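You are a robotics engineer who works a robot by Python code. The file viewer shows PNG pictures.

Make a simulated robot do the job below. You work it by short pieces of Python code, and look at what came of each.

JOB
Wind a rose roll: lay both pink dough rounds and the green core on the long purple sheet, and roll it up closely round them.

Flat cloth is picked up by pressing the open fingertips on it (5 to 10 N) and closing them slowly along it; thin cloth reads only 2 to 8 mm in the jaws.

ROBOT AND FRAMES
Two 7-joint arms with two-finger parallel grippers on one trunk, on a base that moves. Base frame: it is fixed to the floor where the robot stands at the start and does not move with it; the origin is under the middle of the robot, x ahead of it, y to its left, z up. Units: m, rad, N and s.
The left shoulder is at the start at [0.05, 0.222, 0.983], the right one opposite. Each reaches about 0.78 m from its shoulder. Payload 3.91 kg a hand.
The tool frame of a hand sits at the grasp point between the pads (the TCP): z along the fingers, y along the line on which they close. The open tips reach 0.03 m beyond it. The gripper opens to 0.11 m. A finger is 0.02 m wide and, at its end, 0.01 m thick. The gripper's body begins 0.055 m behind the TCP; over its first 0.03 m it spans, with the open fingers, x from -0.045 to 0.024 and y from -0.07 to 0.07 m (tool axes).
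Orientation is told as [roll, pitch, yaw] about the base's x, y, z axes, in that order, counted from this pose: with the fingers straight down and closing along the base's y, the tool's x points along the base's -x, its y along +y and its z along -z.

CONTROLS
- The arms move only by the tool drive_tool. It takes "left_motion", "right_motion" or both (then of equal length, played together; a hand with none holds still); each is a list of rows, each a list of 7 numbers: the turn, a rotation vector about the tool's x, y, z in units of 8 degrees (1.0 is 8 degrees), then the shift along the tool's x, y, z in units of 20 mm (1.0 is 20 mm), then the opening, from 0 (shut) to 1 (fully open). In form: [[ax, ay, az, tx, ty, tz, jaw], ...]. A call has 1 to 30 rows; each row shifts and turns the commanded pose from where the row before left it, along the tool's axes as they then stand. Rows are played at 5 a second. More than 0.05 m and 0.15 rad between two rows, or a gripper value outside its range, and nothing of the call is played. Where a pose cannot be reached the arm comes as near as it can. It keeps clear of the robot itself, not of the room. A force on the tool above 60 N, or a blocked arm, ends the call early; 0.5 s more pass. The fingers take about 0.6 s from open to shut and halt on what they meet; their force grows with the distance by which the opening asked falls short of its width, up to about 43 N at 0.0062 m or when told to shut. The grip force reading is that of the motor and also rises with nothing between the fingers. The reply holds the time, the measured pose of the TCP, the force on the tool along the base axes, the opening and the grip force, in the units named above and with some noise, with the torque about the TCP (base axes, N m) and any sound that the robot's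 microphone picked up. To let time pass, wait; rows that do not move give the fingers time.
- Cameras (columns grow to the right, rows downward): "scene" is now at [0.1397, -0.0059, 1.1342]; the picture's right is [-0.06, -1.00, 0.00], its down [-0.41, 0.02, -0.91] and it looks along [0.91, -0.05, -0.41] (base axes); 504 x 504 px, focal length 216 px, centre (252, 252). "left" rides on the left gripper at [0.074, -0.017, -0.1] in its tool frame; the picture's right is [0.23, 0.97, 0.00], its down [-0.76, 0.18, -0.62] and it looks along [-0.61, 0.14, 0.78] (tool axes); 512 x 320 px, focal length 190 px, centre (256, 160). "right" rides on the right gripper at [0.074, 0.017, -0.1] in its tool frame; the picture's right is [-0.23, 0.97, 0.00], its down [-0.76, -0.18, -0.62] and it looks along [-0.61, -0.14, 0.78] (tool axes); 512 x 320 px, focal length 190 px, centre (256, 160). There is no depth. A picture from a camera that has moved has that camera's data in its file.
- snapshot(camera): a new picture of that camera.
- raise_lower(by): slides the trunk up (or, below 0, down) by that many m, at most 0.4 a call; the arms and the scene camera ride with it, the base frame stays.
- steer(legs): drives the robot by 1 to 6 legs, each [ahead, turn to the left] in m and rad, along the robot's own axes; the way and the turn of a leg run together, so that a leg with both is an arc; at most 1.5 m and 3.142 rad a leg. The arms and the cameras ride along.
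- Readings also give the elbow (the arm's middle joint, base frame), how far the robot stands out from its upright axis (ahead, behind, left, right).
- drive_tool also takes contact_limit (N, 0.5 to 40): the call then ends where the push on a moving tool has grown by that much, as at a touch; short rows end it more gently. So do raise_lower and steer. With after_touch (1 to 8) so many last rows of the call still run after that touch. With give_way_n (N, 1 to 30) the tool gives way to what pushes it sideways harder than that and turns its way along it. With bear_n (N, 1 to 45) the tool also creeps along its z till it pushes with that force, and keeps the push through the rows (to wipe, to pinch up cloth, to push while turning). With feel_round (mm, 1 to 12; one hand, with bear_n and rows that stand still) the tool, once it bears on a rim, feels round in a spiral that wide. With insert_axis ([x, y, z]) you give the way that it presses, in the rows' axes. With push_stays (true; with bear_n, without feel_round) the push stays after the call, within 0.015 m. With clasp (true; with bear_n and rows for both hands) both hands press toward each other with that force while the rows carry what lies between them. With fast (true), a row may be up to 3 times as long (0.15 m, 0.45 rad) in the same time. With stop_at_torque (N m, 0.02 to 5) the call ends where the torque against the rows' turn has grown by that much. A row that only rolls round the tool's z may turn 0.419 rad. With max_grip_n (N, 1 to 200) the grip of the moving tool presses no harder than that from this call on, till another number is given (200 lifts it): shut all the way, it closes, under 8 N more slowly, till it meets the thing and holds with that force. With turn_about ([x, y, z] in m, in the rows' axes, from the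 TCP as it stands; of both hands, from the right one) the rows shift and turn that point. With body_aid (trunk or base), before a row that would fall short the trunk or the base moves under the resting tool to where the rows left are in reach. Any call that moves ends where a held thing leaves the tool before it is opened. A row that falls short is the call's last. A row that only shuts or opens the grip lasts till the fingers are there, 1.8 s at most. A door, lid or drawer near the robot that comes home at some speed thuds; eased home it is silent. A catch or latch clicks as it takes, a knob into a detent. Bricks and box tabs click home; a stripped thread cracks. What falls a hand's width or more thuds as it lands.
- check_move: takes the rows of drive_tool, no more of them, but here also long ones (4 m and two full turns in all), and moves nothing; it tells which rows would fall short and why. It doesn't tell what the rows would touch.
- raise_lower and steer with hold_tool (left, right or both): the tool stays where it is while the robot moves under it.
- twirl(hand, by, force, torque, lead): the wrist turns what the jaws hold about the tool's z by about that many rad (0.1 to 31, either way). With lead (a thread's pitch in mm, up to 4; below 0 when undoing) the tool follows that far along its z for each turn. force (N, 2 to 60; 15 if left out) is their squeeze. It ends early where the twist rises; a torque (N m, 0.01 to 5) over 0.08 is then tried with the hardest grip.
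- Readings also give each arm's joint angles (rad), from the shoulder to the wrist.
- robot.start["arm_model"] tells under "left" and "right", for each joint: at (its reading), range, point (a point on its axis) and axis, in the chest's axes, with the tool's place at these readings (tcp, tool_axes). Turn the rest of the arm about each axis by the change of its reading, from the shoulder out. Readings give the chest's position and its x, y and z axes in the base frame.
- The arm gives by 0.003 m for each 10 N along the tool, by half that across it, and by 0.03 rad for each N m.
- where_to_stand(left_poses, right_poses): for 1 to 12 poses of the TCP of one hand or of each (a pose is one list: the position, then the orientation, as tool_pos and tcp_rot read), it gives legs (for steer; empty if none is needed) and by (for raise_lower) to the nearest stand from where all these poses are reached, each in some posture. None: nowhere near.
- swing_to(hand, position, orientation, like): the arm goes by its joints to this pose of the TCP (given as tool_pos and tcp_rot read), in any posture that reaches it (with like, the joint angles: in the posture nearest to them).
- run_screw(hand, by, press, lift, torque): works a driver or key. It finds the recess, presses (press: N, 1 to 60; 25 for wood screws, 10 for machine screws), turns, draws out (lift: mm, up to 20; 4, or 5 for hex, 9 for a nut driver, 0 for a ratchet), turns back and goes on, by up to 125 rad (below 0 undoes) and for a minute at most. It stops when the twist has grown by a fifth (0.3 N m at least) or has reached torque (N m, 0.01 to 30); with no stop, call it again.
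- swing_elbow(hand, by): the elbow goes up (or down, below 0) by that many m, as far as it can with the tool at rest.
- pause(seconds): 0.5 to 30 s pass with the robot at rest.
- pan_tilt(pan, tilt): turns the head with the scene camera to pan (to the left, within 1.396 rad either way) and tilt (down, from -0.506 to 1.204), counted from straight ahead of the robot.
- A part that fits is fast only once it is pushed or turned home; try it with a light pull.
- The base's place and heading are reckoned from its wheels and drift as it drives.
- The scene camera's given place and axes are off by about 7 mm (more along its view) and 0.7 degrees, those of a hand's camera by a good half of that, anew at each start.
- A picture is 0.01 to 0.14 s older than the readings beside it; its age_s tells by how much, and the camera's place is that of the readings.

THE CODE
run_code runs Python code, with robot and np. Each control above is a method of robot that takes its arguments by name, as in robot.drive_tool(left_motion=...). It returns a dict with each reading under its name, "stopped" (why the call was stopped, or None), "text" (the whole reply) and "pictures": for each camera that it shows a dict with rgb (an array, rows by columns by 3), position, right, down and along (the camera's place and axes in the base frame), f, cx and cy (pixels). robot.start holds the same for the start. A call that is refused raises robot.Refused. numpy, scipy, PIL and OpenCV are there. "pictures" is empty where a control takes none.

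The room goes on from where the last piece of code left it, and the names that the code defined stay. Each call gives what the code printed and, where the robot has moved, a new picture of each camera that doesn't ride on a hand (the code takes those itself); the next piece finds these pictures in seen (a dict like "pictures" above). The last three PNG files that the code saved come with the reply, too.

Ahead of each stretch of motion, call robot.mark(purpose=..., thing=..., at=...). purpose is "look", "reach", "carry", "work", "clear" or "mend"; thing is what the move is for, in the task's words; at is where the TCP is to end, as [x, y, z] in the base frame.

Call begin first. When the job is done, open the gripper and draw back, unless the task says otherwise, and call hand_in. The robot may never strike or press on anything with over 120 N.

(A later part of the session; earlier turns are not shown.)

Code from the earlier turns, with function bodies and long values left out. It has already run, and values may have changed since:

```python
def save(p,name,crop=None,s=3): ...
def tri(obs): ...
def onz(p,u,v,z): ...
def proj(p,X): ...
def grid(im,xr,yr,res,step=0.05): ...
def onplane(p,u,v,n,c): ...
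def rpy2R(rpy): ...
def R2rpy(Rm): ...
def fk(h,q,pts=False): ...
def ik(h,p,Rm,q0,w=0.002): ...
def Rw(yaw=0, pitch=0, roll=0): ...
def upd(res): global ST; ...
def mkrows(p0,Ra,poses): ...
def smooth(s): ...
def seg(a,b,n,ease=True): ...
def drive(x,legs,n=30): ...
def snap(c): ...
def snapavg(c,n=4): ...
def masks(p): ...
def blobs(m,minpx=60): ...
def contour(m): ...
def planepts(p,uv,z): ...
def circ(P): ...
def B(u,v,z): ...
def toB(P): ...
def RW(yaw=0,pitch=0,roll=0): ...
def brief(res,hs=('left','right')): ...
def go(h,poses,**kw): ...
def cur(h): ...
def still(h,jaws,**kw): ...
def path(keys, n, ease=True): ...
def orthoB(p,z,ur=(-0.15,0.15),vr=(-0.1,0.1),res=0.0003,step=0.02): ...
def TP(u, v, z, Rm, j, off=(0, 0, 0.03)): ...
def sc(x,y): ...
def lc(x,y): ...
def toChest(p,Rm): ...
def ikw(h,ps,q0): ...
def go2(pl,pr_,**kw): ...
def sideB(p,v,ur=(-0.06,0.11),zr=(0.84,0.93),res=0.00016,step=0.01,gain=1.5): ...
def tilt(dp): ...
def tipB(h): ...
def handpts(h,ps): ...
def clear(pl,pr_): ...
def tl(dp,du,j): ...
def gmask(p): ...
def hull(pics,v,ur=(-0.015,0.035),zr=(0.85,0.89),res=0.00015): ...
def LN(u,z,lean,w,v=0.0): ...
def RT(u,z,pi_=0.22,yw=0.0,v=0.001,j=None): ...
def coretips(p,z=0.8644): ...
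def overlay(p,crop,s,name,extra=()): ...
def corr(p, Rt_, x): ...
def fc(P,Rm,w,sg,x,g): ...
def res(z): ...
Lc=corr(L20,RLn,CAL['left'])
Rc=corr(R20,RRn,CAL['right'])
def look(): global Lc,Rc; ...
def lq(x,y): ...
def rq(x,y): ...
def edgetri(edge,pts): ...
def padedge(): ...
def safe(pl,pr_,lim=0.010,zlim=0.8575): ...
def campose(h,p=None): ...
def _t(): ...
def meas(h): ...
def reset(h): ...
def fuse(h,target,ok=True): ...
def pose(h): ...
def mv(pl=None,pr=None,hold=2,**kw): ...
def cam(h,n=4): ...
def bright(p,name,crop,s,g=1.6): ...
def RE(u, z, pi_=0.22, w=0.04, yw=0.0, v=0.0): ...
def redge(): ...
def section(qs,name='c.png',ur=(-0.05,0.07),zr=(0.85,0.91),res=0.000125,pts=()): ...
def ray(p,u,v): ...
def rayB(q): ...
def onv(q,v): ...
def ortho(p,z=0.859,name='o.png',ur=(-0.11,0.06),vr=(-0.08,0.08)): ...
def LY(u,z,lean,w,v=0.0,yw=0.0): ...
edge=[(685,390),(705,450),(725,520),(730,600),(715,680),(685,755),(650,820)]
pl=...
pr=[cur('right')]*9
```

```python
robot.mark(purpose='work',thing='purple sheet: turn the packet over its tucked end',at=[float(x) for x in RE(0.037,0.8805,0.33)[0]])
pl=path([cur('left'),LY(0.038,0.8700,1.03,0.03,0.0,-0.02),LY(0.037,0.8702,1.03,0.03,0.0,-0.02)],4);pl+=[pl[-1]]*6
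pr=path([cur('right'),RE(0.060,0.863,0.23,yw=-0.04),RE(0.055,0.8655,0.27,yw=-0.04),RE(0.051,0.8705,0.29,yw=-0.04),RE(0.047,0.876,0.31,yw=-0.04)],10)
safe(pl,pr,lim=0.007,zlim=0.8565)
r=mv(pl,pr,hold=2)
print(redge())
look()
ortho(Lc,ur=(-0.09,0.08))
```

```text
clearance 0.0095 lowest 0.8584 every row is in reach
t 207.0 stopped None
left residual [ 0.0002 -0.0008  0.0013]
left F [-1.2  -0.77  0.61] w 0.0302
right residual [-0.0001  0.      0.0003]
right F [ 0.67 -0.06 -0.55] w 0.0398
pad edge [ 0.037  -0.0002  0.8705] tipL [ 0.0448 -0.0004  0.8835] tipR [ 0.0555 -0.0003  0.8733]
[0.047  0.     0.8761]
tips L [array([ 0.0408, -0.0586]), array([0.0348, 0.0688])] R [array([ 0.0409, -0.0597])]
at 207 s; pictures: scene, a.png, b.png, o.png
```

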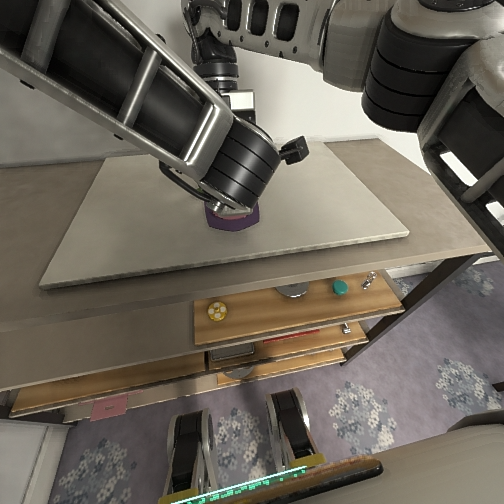

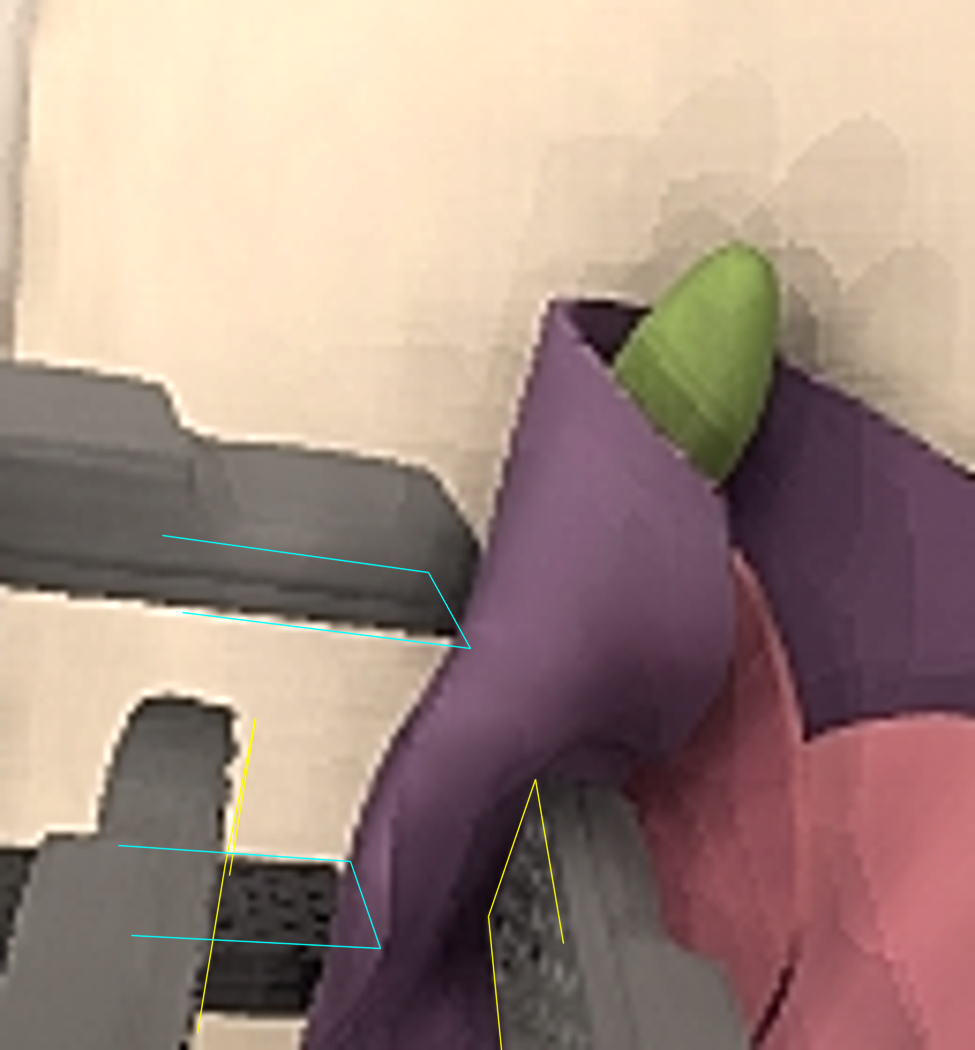

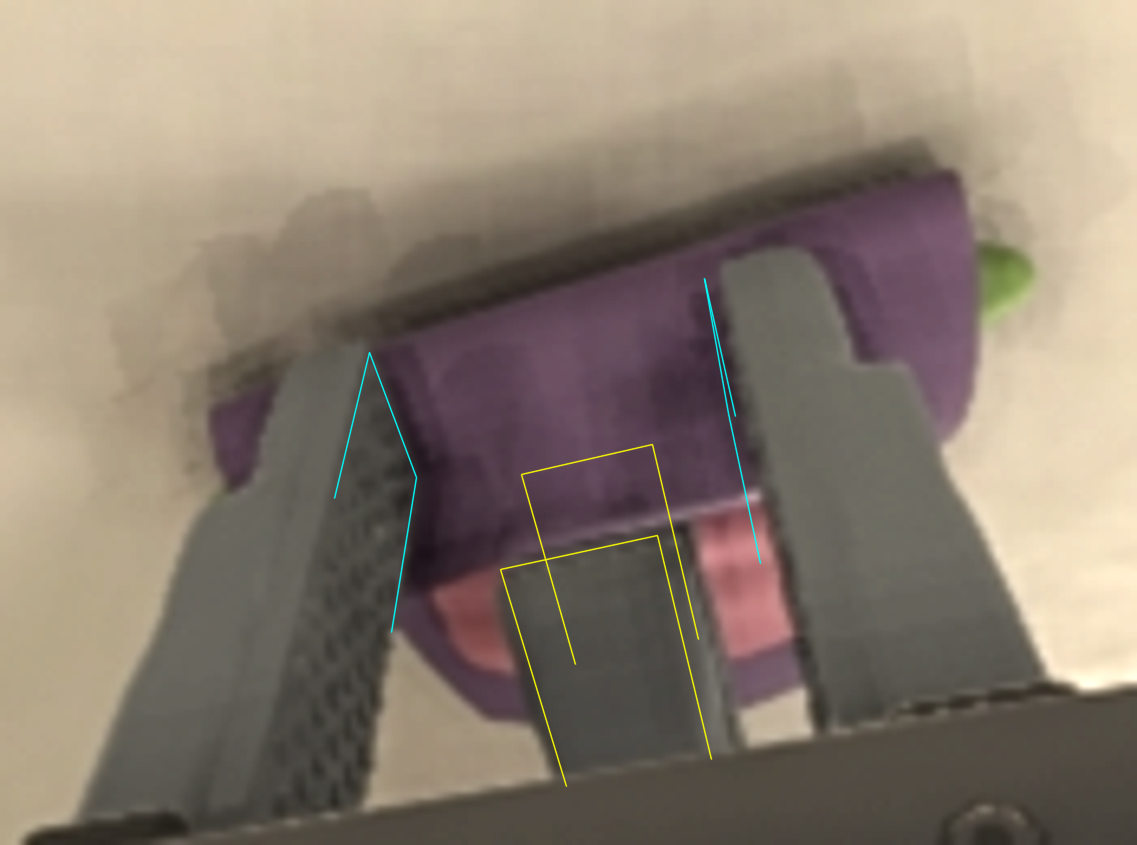

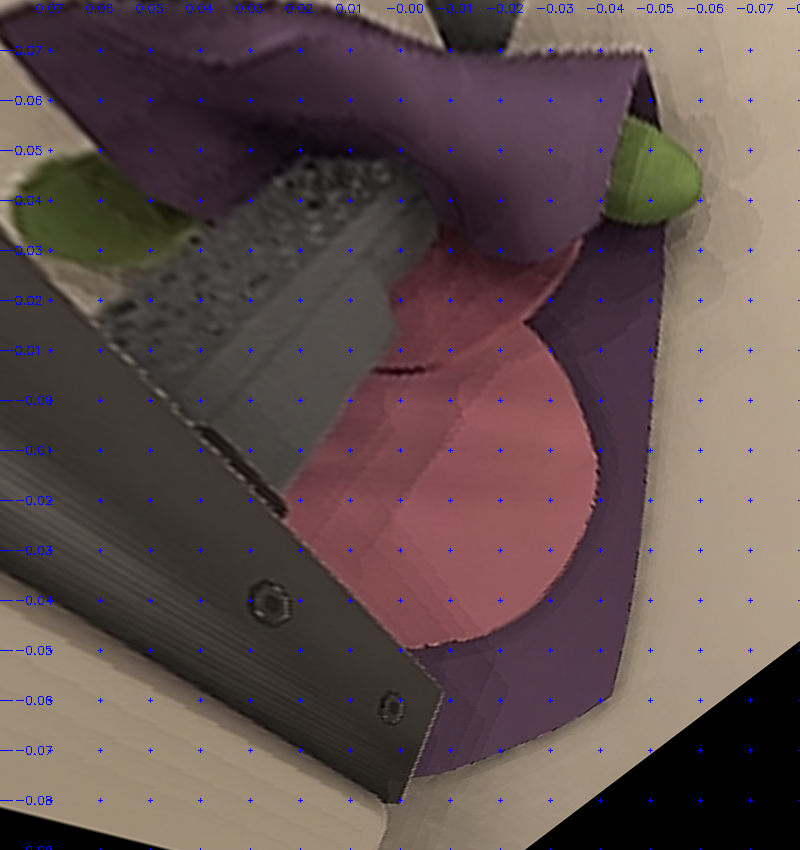

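```python
pr=path([cur('right'),RE(0.042,0.878,0.32,yw=-0.04),RE(0.0375,0.881,0.33,yw=-0.04)],5)
pl=seg(cur('left'),LY(0.038,0.8712,1.02,0.03,0.0,-0.02),4)
pl+=[LY(0.038,0.8712,1.02-0.02*k/4,0.03-0.005*k,0.0,-0.02) for k in(1,2,3,4)]
pr+=[pr[-1]]*(len(pl)-len(pr))
safe(pl,pr,lim=0.007,zlim=0.8565)
r=mv(pl,pr,hold=3)
print(redge(),r['left_gripper_force'])
look()
ortho(Lc,ur=(-0.09,0.08))
```

```text
clearance 0.0095 lowest 0.8622 every row is in reach
t 209.3 stopped None
left residual [ 0.0006  0.0004 -0.0003]
left F [-0.43 -0.16  0.32] w 0.0096
right residual [-0.0001  0.0009  0.0006]
right F [0.65 0.44 0.11] w 0.04
pad edge [0.0383 0.0001 0.8713] tipL [0.0409 0.0001 0.8753] tipR [ 0.046  -0.0001  0.8783]
[0.0375 0.0003 0.8812] 0.9
tips L [array([ 0.0479, -0.0587]), array([0.0427, 0.0738])] R [array([ 0.0426, -0.0608]), array([0.0287, 0.0671])]
at 209 s; pictures: scene, a.png, b.png, o.png
```

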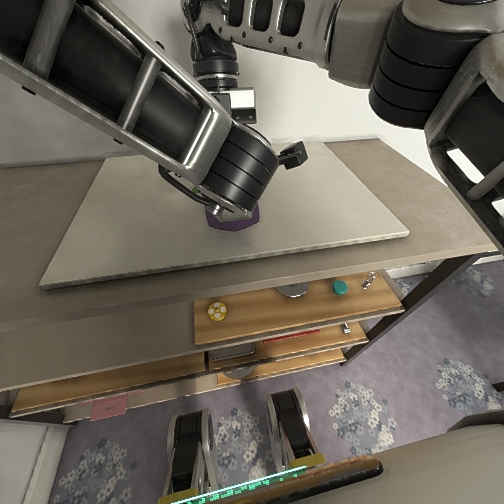

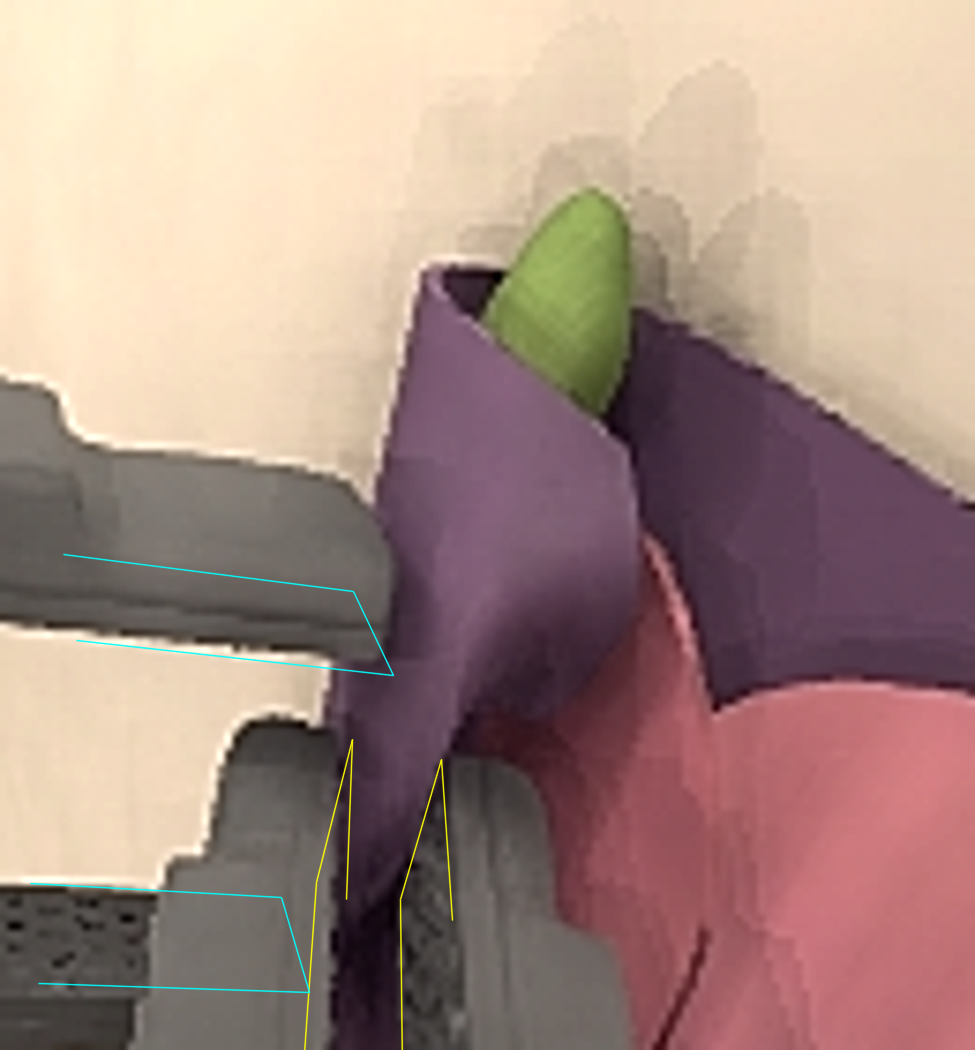

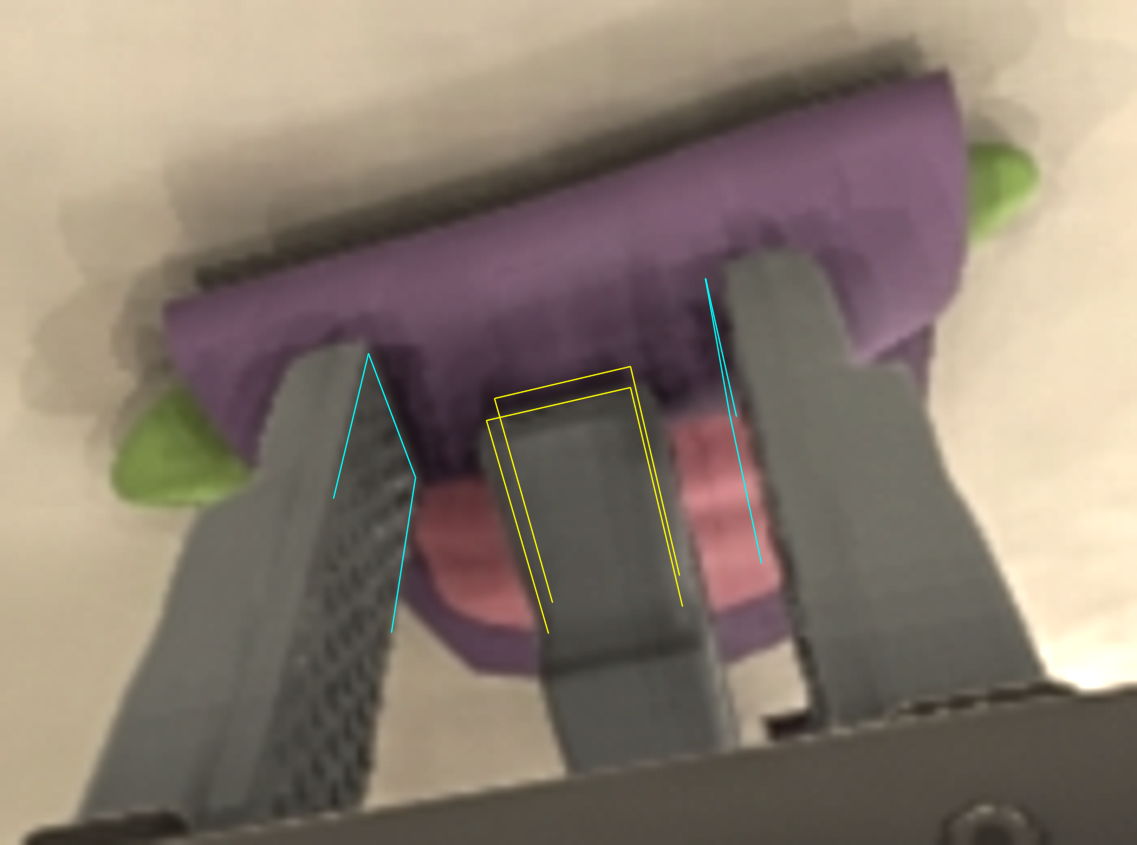

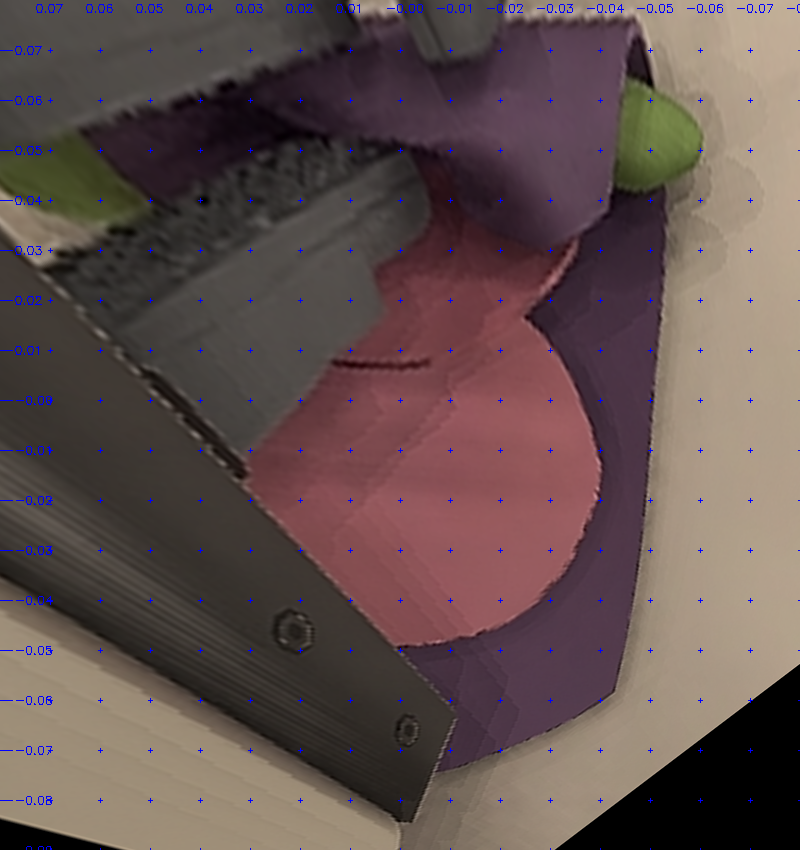

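```python
pl=seg(cur('left'),LY(0.041,0.8775,1.03,0.010,0.0,-0.02),4)
pr=seg(cur('right'),RE(0.040,0.887,0.33,yw=-0.04),4)
safe(pl,pr,lim=0.007,zlim=0.8565)
r=mv(pl,pr,hold=1)
print(redge(),r['left_gripper_force'])
look()
ortho(Lc,ur=(-0.09,0.08))
```

```text
clearance 0.01 lowest 0.863 every row is in reach
t 210.7 stopped None
left residual [ 0.0008  0.0024 -0.0013]
left F [-1.05  0.45 -0.8 ] w 0.0095
right residual [ 0.0005 -0.0002 -0.0003]
right F [0.11 0.08 0.7 ] w 0.0399
pad edge [0.0414 0.0007 0.8773] tipL [0.0438 0.0007 0.8814] tipR [ 0.0487 -0.0004  0.884 ]
[ 0.0402 -0.0001  0.8869] 1.0
tips L [array([ 0.0553, -0.0577]), array([0.0511, 0.0797])] R [array([ 0.0421, -0.0608]), array([0.0286, 0.0707])]
at 211 s; pictures: scene, a.png, b.png, o.png
```

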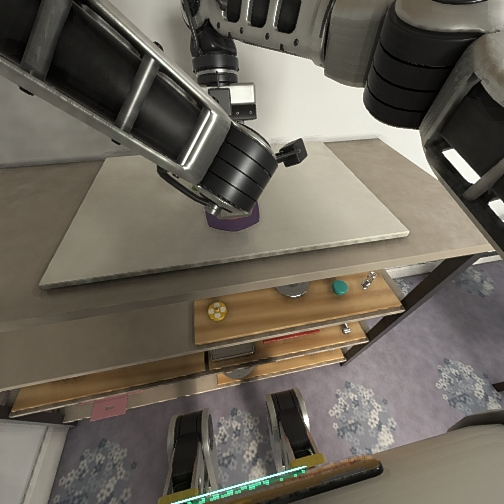

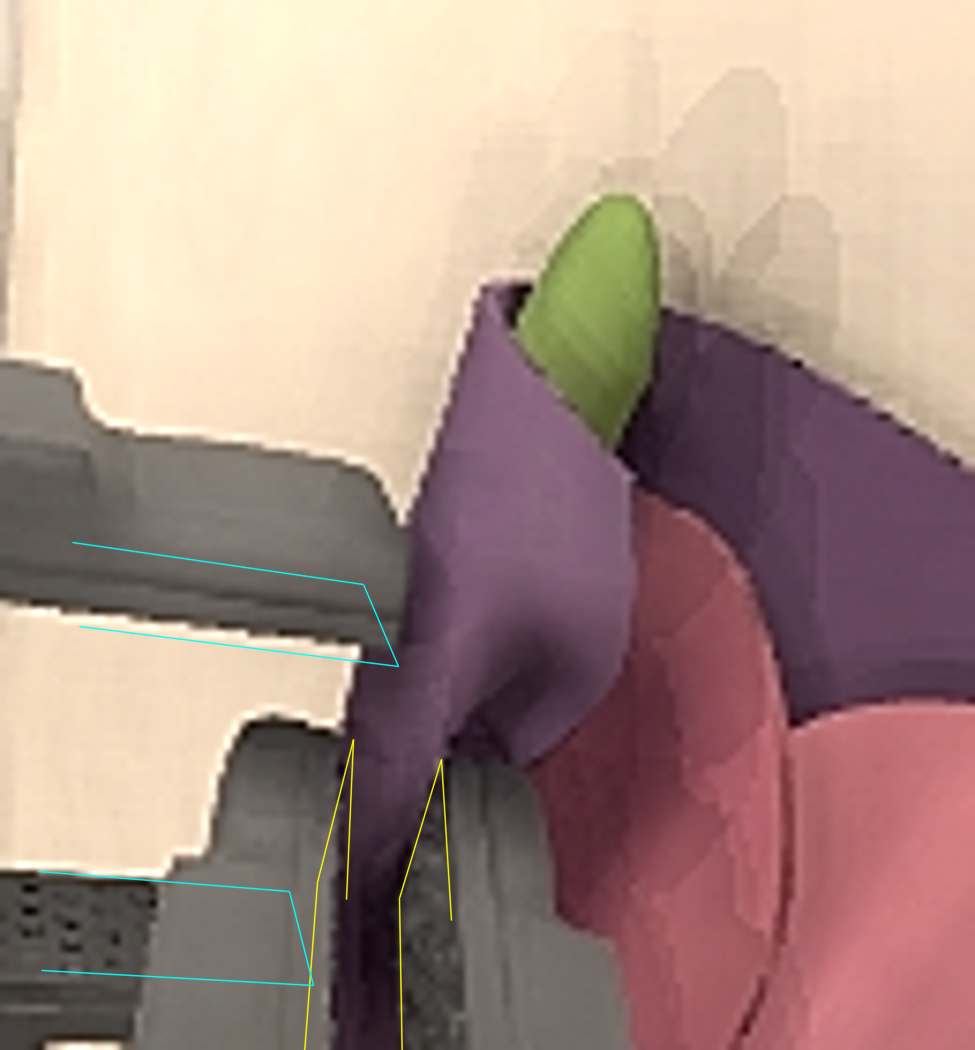

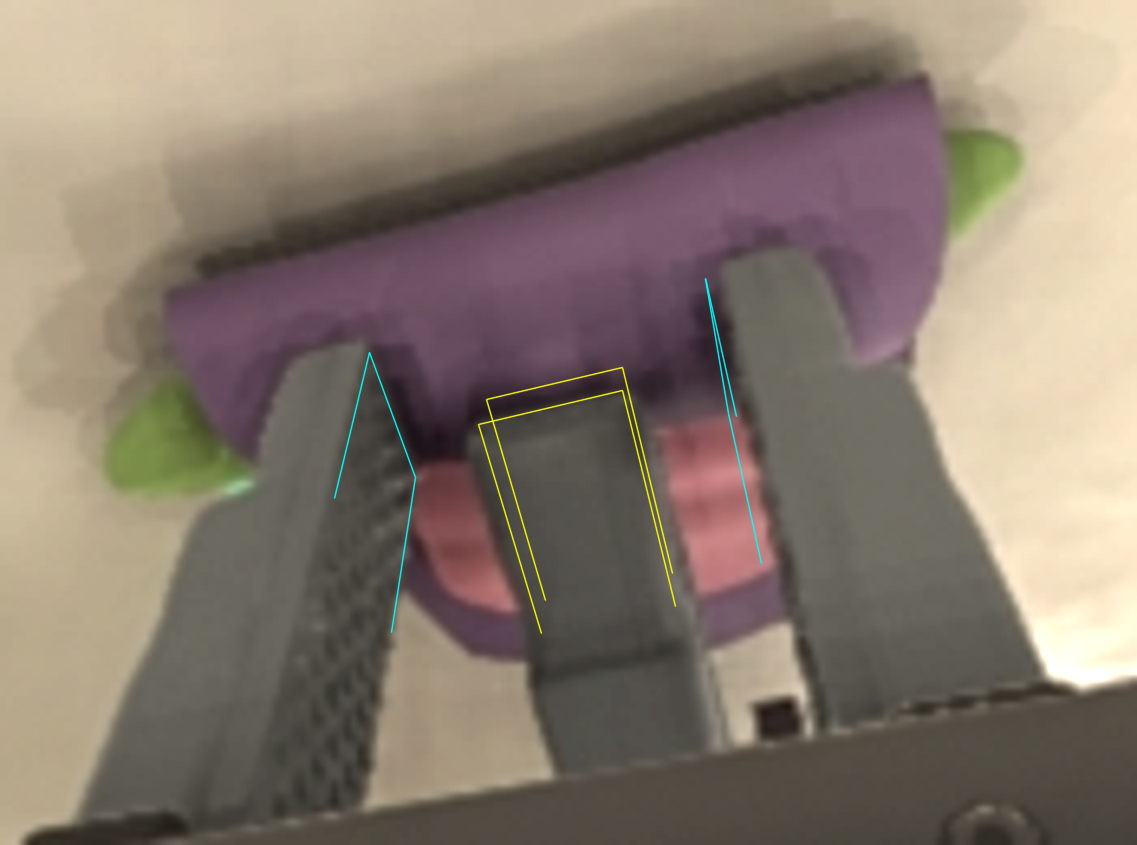

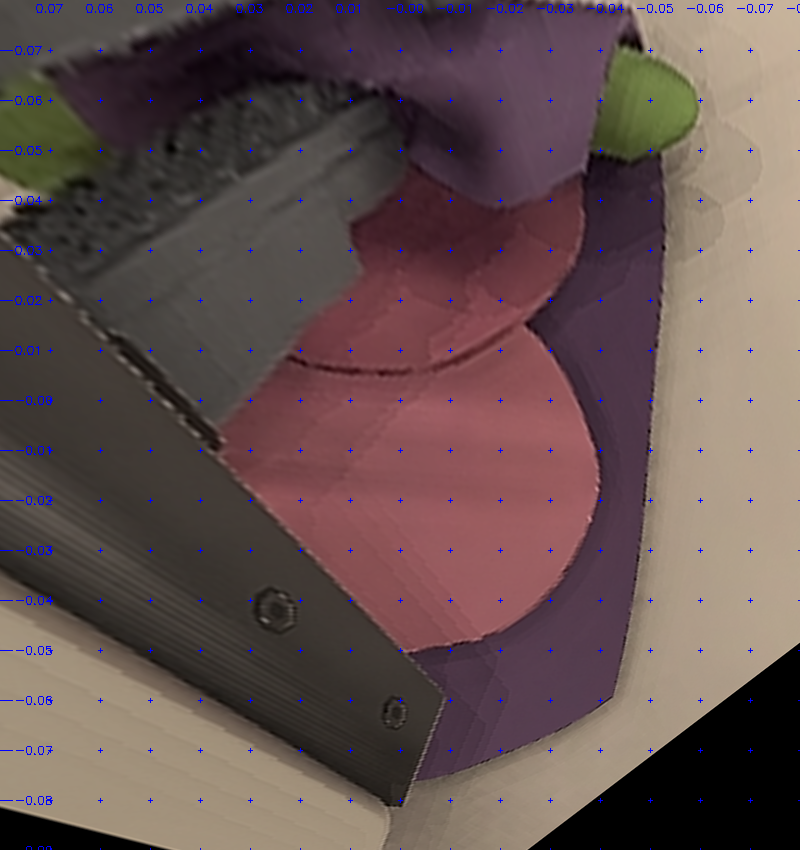

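```python
robot.mark(purpose='work',thing='purple sheet: lay the packet down on its end',at=[float(x) for x in RE(0.029,0.8785,0.30)[0]])
pl=path([cur('left'),LY(0.0415,0.874,1.02,0.010,0.0,-0.02),LY(0.0385,0.871,1.01,0.010,0.0,-0.02),LY(0.035,0.8698,1.0,0.010,0.0,-0.02)],5)
pr=path([cur('right'),RE(0.040,0.884,0.33,yw=-0.04),RE(0.037,0.8815,0.33,yw=-0.04),RE(0.034,0.880,0.33,yw=-0.04)],5)
pl+=[LY(0.0345,0.8695,1.0,0.016,0,-0.02),LY(0.0335,0.8695,1.0,0.023,0,-0.02),LY(0.031,0.8698,1.0,0.03,0,-0.02)];pr+=[pr[-1]]*3
pl+=path([pl[-1],LY(0.021,0.8705,1.0,0.03,0,-0.02),LY(0.009,0.8725,1.0,0.03,0,-0.02)],6)
pr+=seg(pr[-1],RE(0.030,0.8785,0.30,yw=-0.04),6)
safe(pl,pr,lim=0.007,zlim=0.8565)
r=mv(pl,pr,hold=1)
print(redge())
look()
ortho(Lc,ur=(-0.09,0.08))
```

```text
clearance 0.0096 lowest 0.8609 every row is in reach
t 213.9 stopped None
left residual [ 0.0001 -0.      0.0002]
left F [-0.65 -0.31 -0.2 ] w 0.0301
right residual [0.0008 0.0002 0.0008]
right F [ 0.07  0.49 -0.3 ] w 0.0399
pad edge [0.0091 0.     0.8726] tipL [ 0.0172 -0.0002  0.8852] tipR [ 0.0388 -0.0003  0.8761]
[0.0302 0.     0.8788]
tips L [array([ 0.0433, -0.0586]), array([0.0356, 0.0663])] R [array([ 0.0397, -0.0603]), array([0.0267, 0.0638])]
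at 214 s; pictures: scene, a.png, b.png, o.png
```

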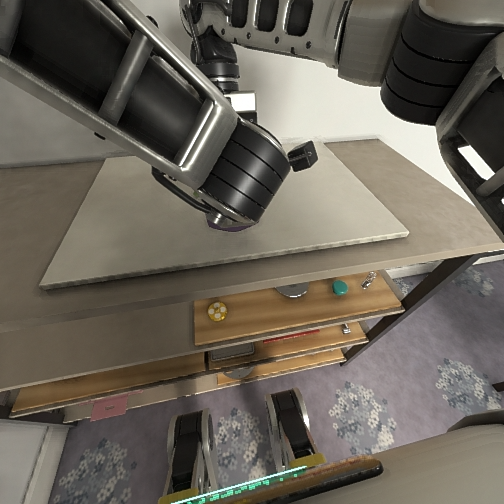

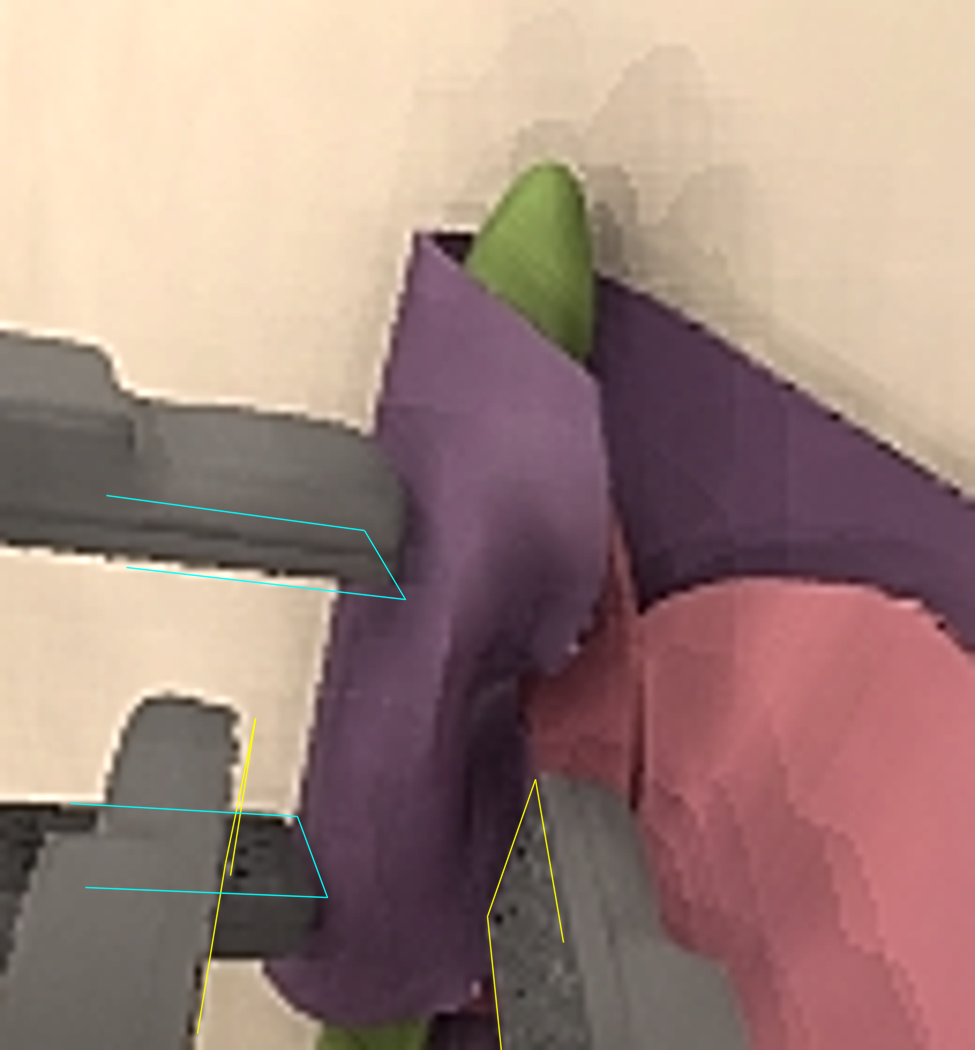

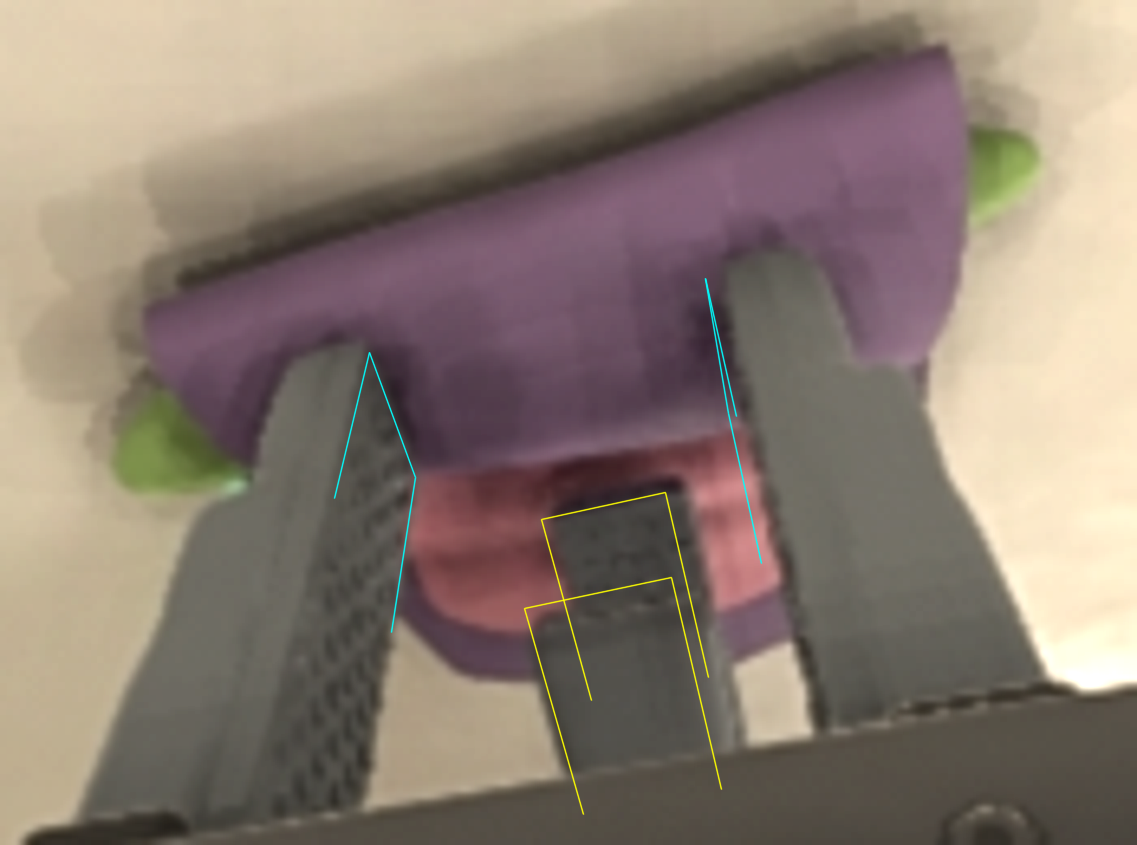

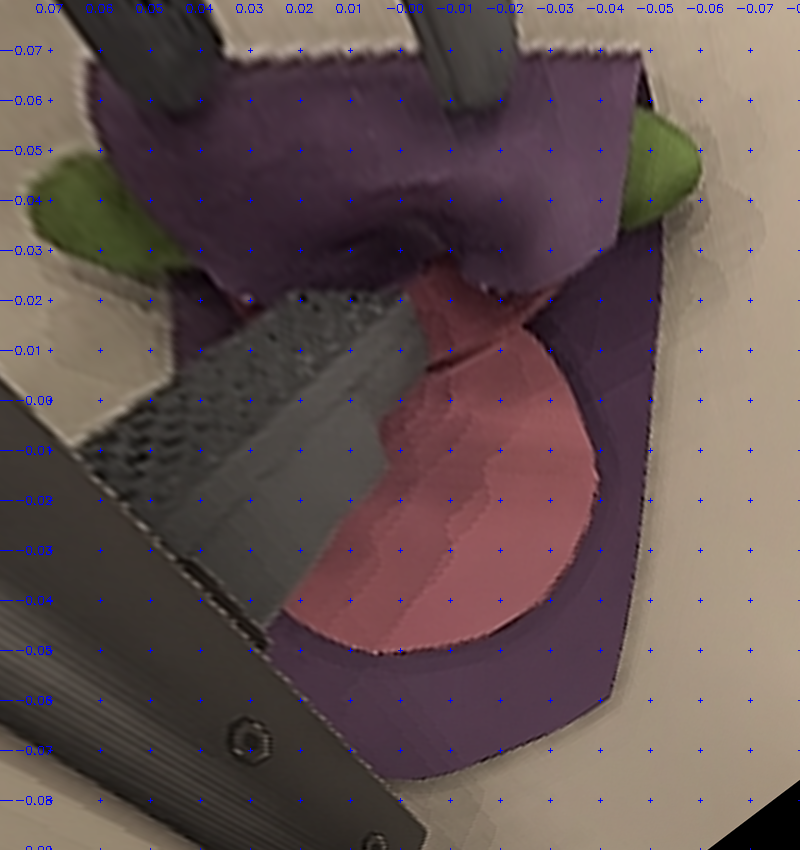

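```python
section([(lq(310,760),(255,0,0)),(lq(385,400),(255,100,100)),(rq(550,180),(0,0,255)),(rq(600,452),(0,0,255)),(rq(450,472),(0,150,255)),(rq(720,432),(150,0,255)),(lq(530,755),(200,0,200)),(lq(525,685),(200,0,100)),(lq(590,635),(100,0,200)),(lq(485,985),(200,100,0)),(lq(445,720),(0,150,0))],ur=(-0.03,0.09))
bright(Lc,'l.png',(235,40,315,180),8,2.6)
bright(Rc,'r.png',(215,100,325,165),9,2.0)
```

```text
at 214 s; pictures: c.png, l.png, r.png
```

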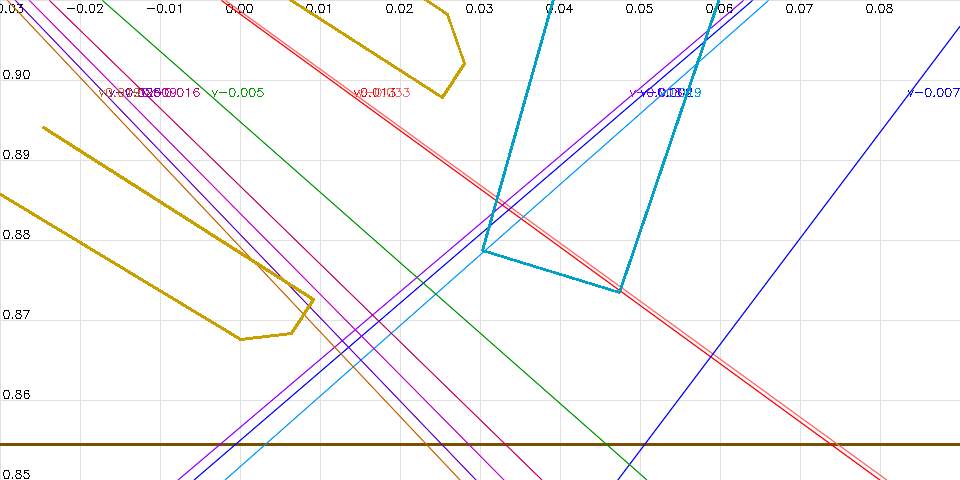

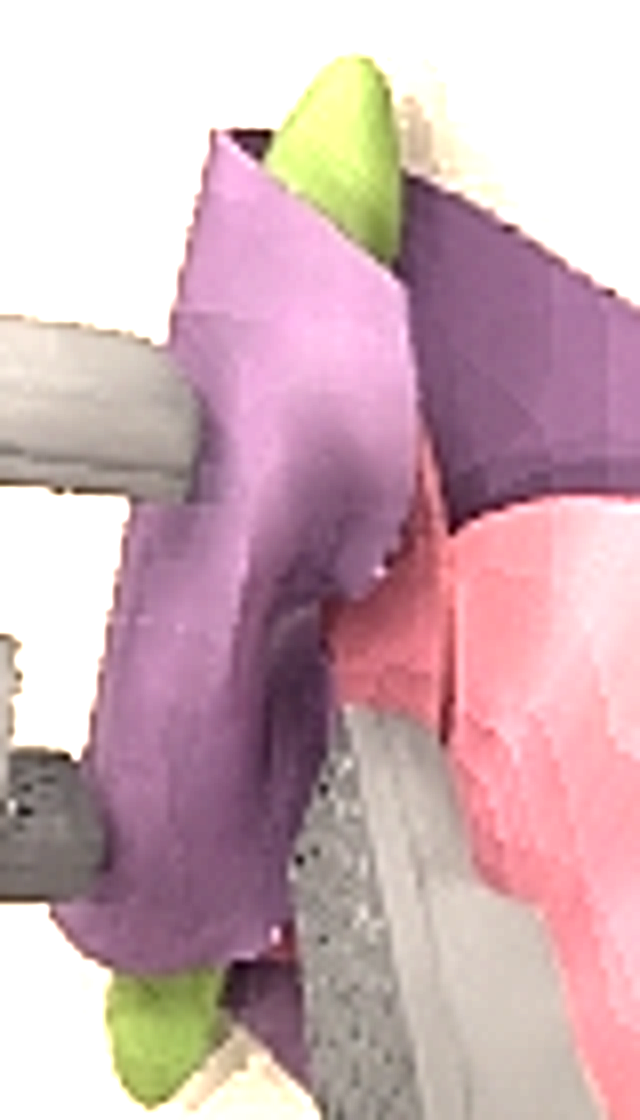

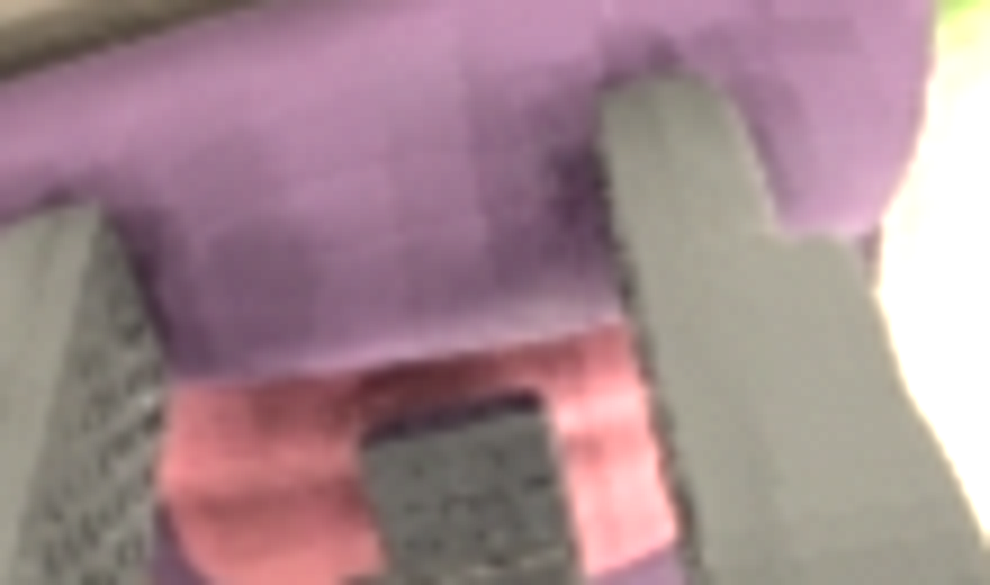

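```python
robot.mark(purpose='mend',thing='purple sheet: tuck the end under again',at=[float(x) for x in LN(0.031,0.8692,1.02,0.03)[0]])
pl=path([cur('left'),LY(0.018,0.8697,1.01,0.03,-0.001,-0.02),LY(0.026,0.8692,1.02,0.03,-0.001,-0.02),LY(0.032,0.8690,1.02,0.03,-0.001,-0.02)],7)
a=cur('right')
pr=[a]*4+path([a,RE(0.029,0.880,0.31,yw=-0.04),RE(0.022,0.8825,0.34,yw=-0.04)],7)
pl+=seg(pl[-1],LY(0.0305,0.8692,1.02,0.03,-0.001,-0.02),4)
safe(pl,pr,lim=0.007,zlim=0.8565)
r=mv(pl,pr,hold=2)
print(redge())
look()
ortho(Lc,ur=(-0.09,0.08))
```

```text
clearance 0.007 lowest 0.8605 every row is in reach
t 216.5 stopped None
left residual [-0.0001 -0.0013  0.0001]
left F [-0.12 -0.26  0.37] w 0.0301
right residual [-0.0006  0.0013 -0.0005]
right F [ 0.24 -0.14  0.02] w 0.0399
pad edge [ 0.0304 -0.0014  0.8692] tipL [ 0.0383 -0.0016  0.882 ] tipR [0.0303 0.     0.8793]
[0.0218 0.0004 0.8823]
tips L [array([ 0.0428, -0.0589]), array([0.0358, 0.0676])] R [array([ 0.0407, -0.0607]), array([0.0284, 0.0636])]
at 217 s; pictures: scene, a.png, b.png, o.png
```

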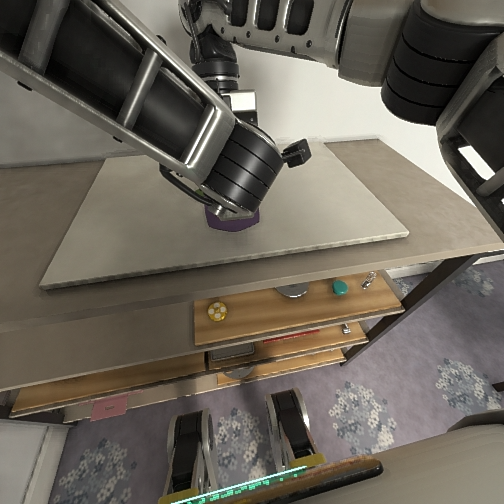

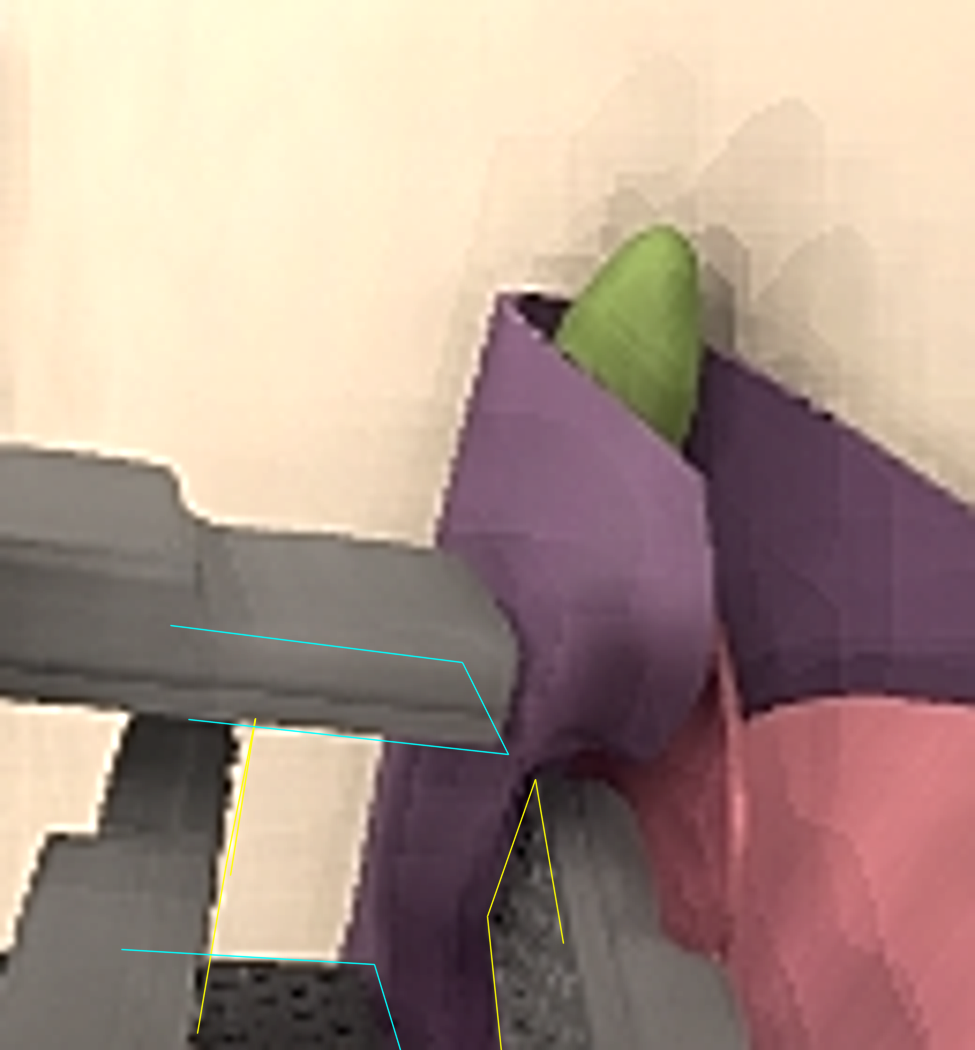

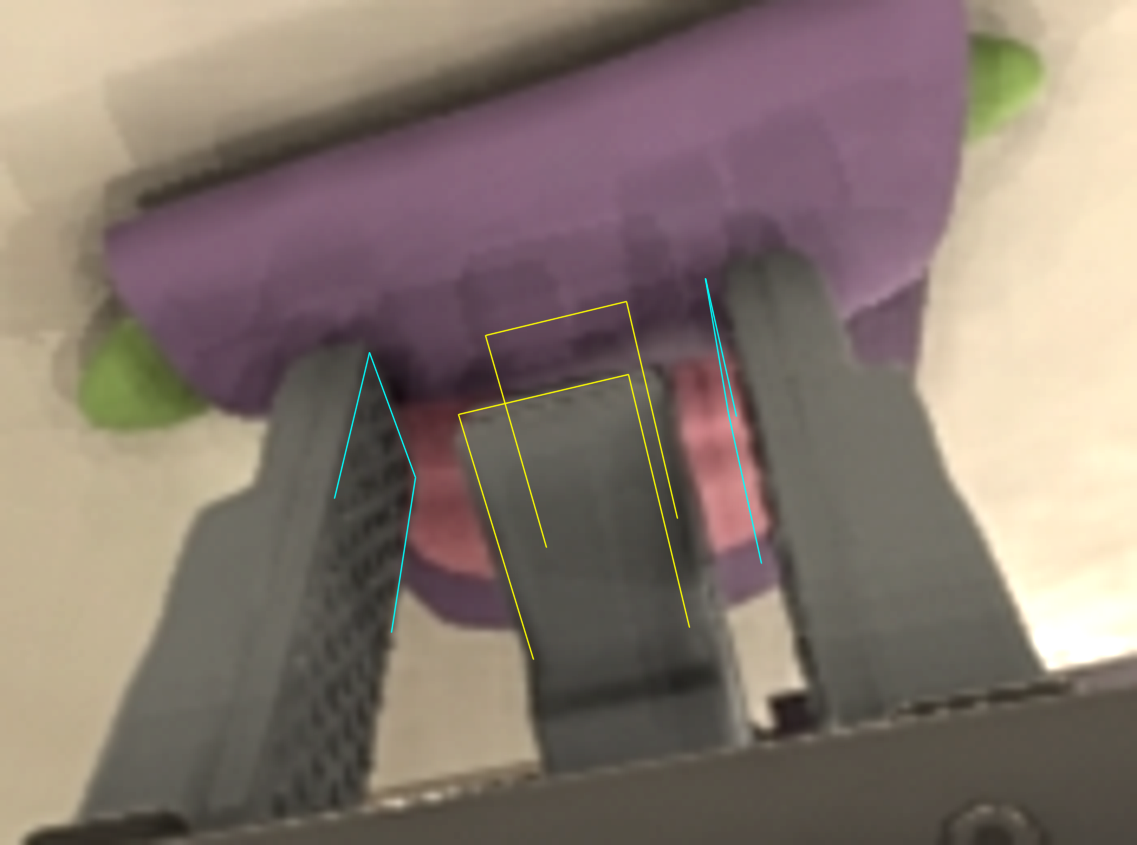

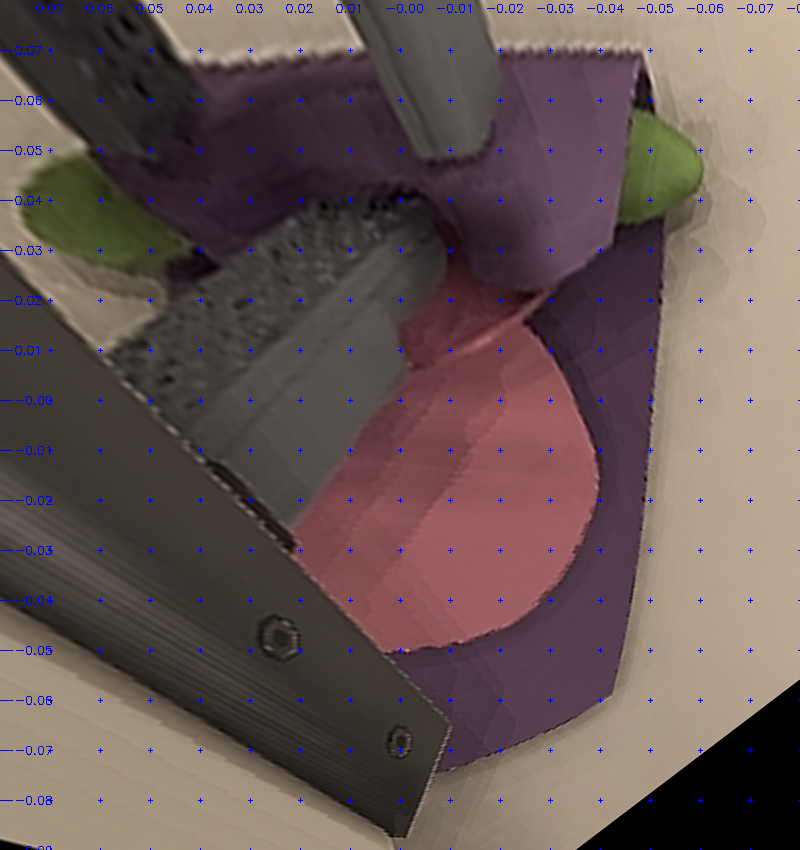

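```python
pr=path([cur('right'),RE(0.036,0.886,0.30,yw=-0.04),RE(0.055,0.882,0.25,yw=-0.04),RE(0.062,0.871,0.22,yw=-0.04),RE(0.058,0.8635,0.22,yw=-0.04),RE(0.050,0.8645,0.26,yw=-0.04),RE(0.044,0.870,0.29,yw=-0.04),RE(0.039,0.876,0.31,yw=-0.04)],17)
pl=[cur('left')]*len(pr)
safe(pl,pr,lim=0.0065,zlim=0.8565)
r=mv(None,pr,hold=2)
print(redge())
look()
ortho(Lc,ur=(-0.09,0.08))
```

```text
clearance 0.0061 lowest 0.8591 every row is in reach
Traceback (most recent call last):
  File "code137", line 3, in <module>
    safe(pl,pr,lim=0.0065,zlim=0.8565)
    ~~~~^^^^^^^^^^^^^^^^^^^^^^^^^^^^^^
  File "code70", line 5, in safe
    print('clearance',m,'lowest',zl,t);assert m>=lim and zl>=zlim and t.startswith('every row'),cs
                                              ^^^^^^^^^^^^^^^^^^^^^^^^^^^^^^^^^^^^^^^^^^^^^^^^^
AssertionError: [(0.0061, array([ 0.034, -0.02 ,  0.922]), 0.8607), (0.0065, array([ 0.036, -0.02 ,  0.924]), 0.8607), (0.0081, array([ 0.038, -0.02 ,  0.92 ]), 0.8607), (0.0084, array([ 0.041, -0.02 ,  0.91 ]), 0.8607), (0.0086, array([ 0.042, -0.02 ,  0.898]), 0.8607), (0.0083, array([ 0.05 , -0.02 ,  0.903]), 0.8607), (0.0093, array([ 0.055, -0.02 ,  0.902]), 0.8607), (0.0117, array([ 0.059, -0.02 ,  0.906]), 0.8607), (0.0144, array([ 0.063, -0.02 ,  0.9  ]), 0.8607), (0.0161, array([ 0.064, -0.02 ,  0.899]), 0.8607), (0.0139, array([ 0.062, -0.02 ,  0.898]), 0.8591), (0.011, array([ 0.059, -0.02 ,  0.904]), 0.8592), (0.0091, array([ 0.054, -0.02 ,  0.9  ]), 0.8599), (0.0081, array([ 0.051, -0.02 ,  0.903]), 0.8607), (0.0084, array([ 0.046, -0.02 ,  0.897]), 0.8607), (0.0084, array([ 0.052, -0.02 ,  0.902]), 0.8607), (0.0083, array([ 0.045, -0.02 ,  0.906]), 0.8607)]
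at 217 s; pictures: scene
```

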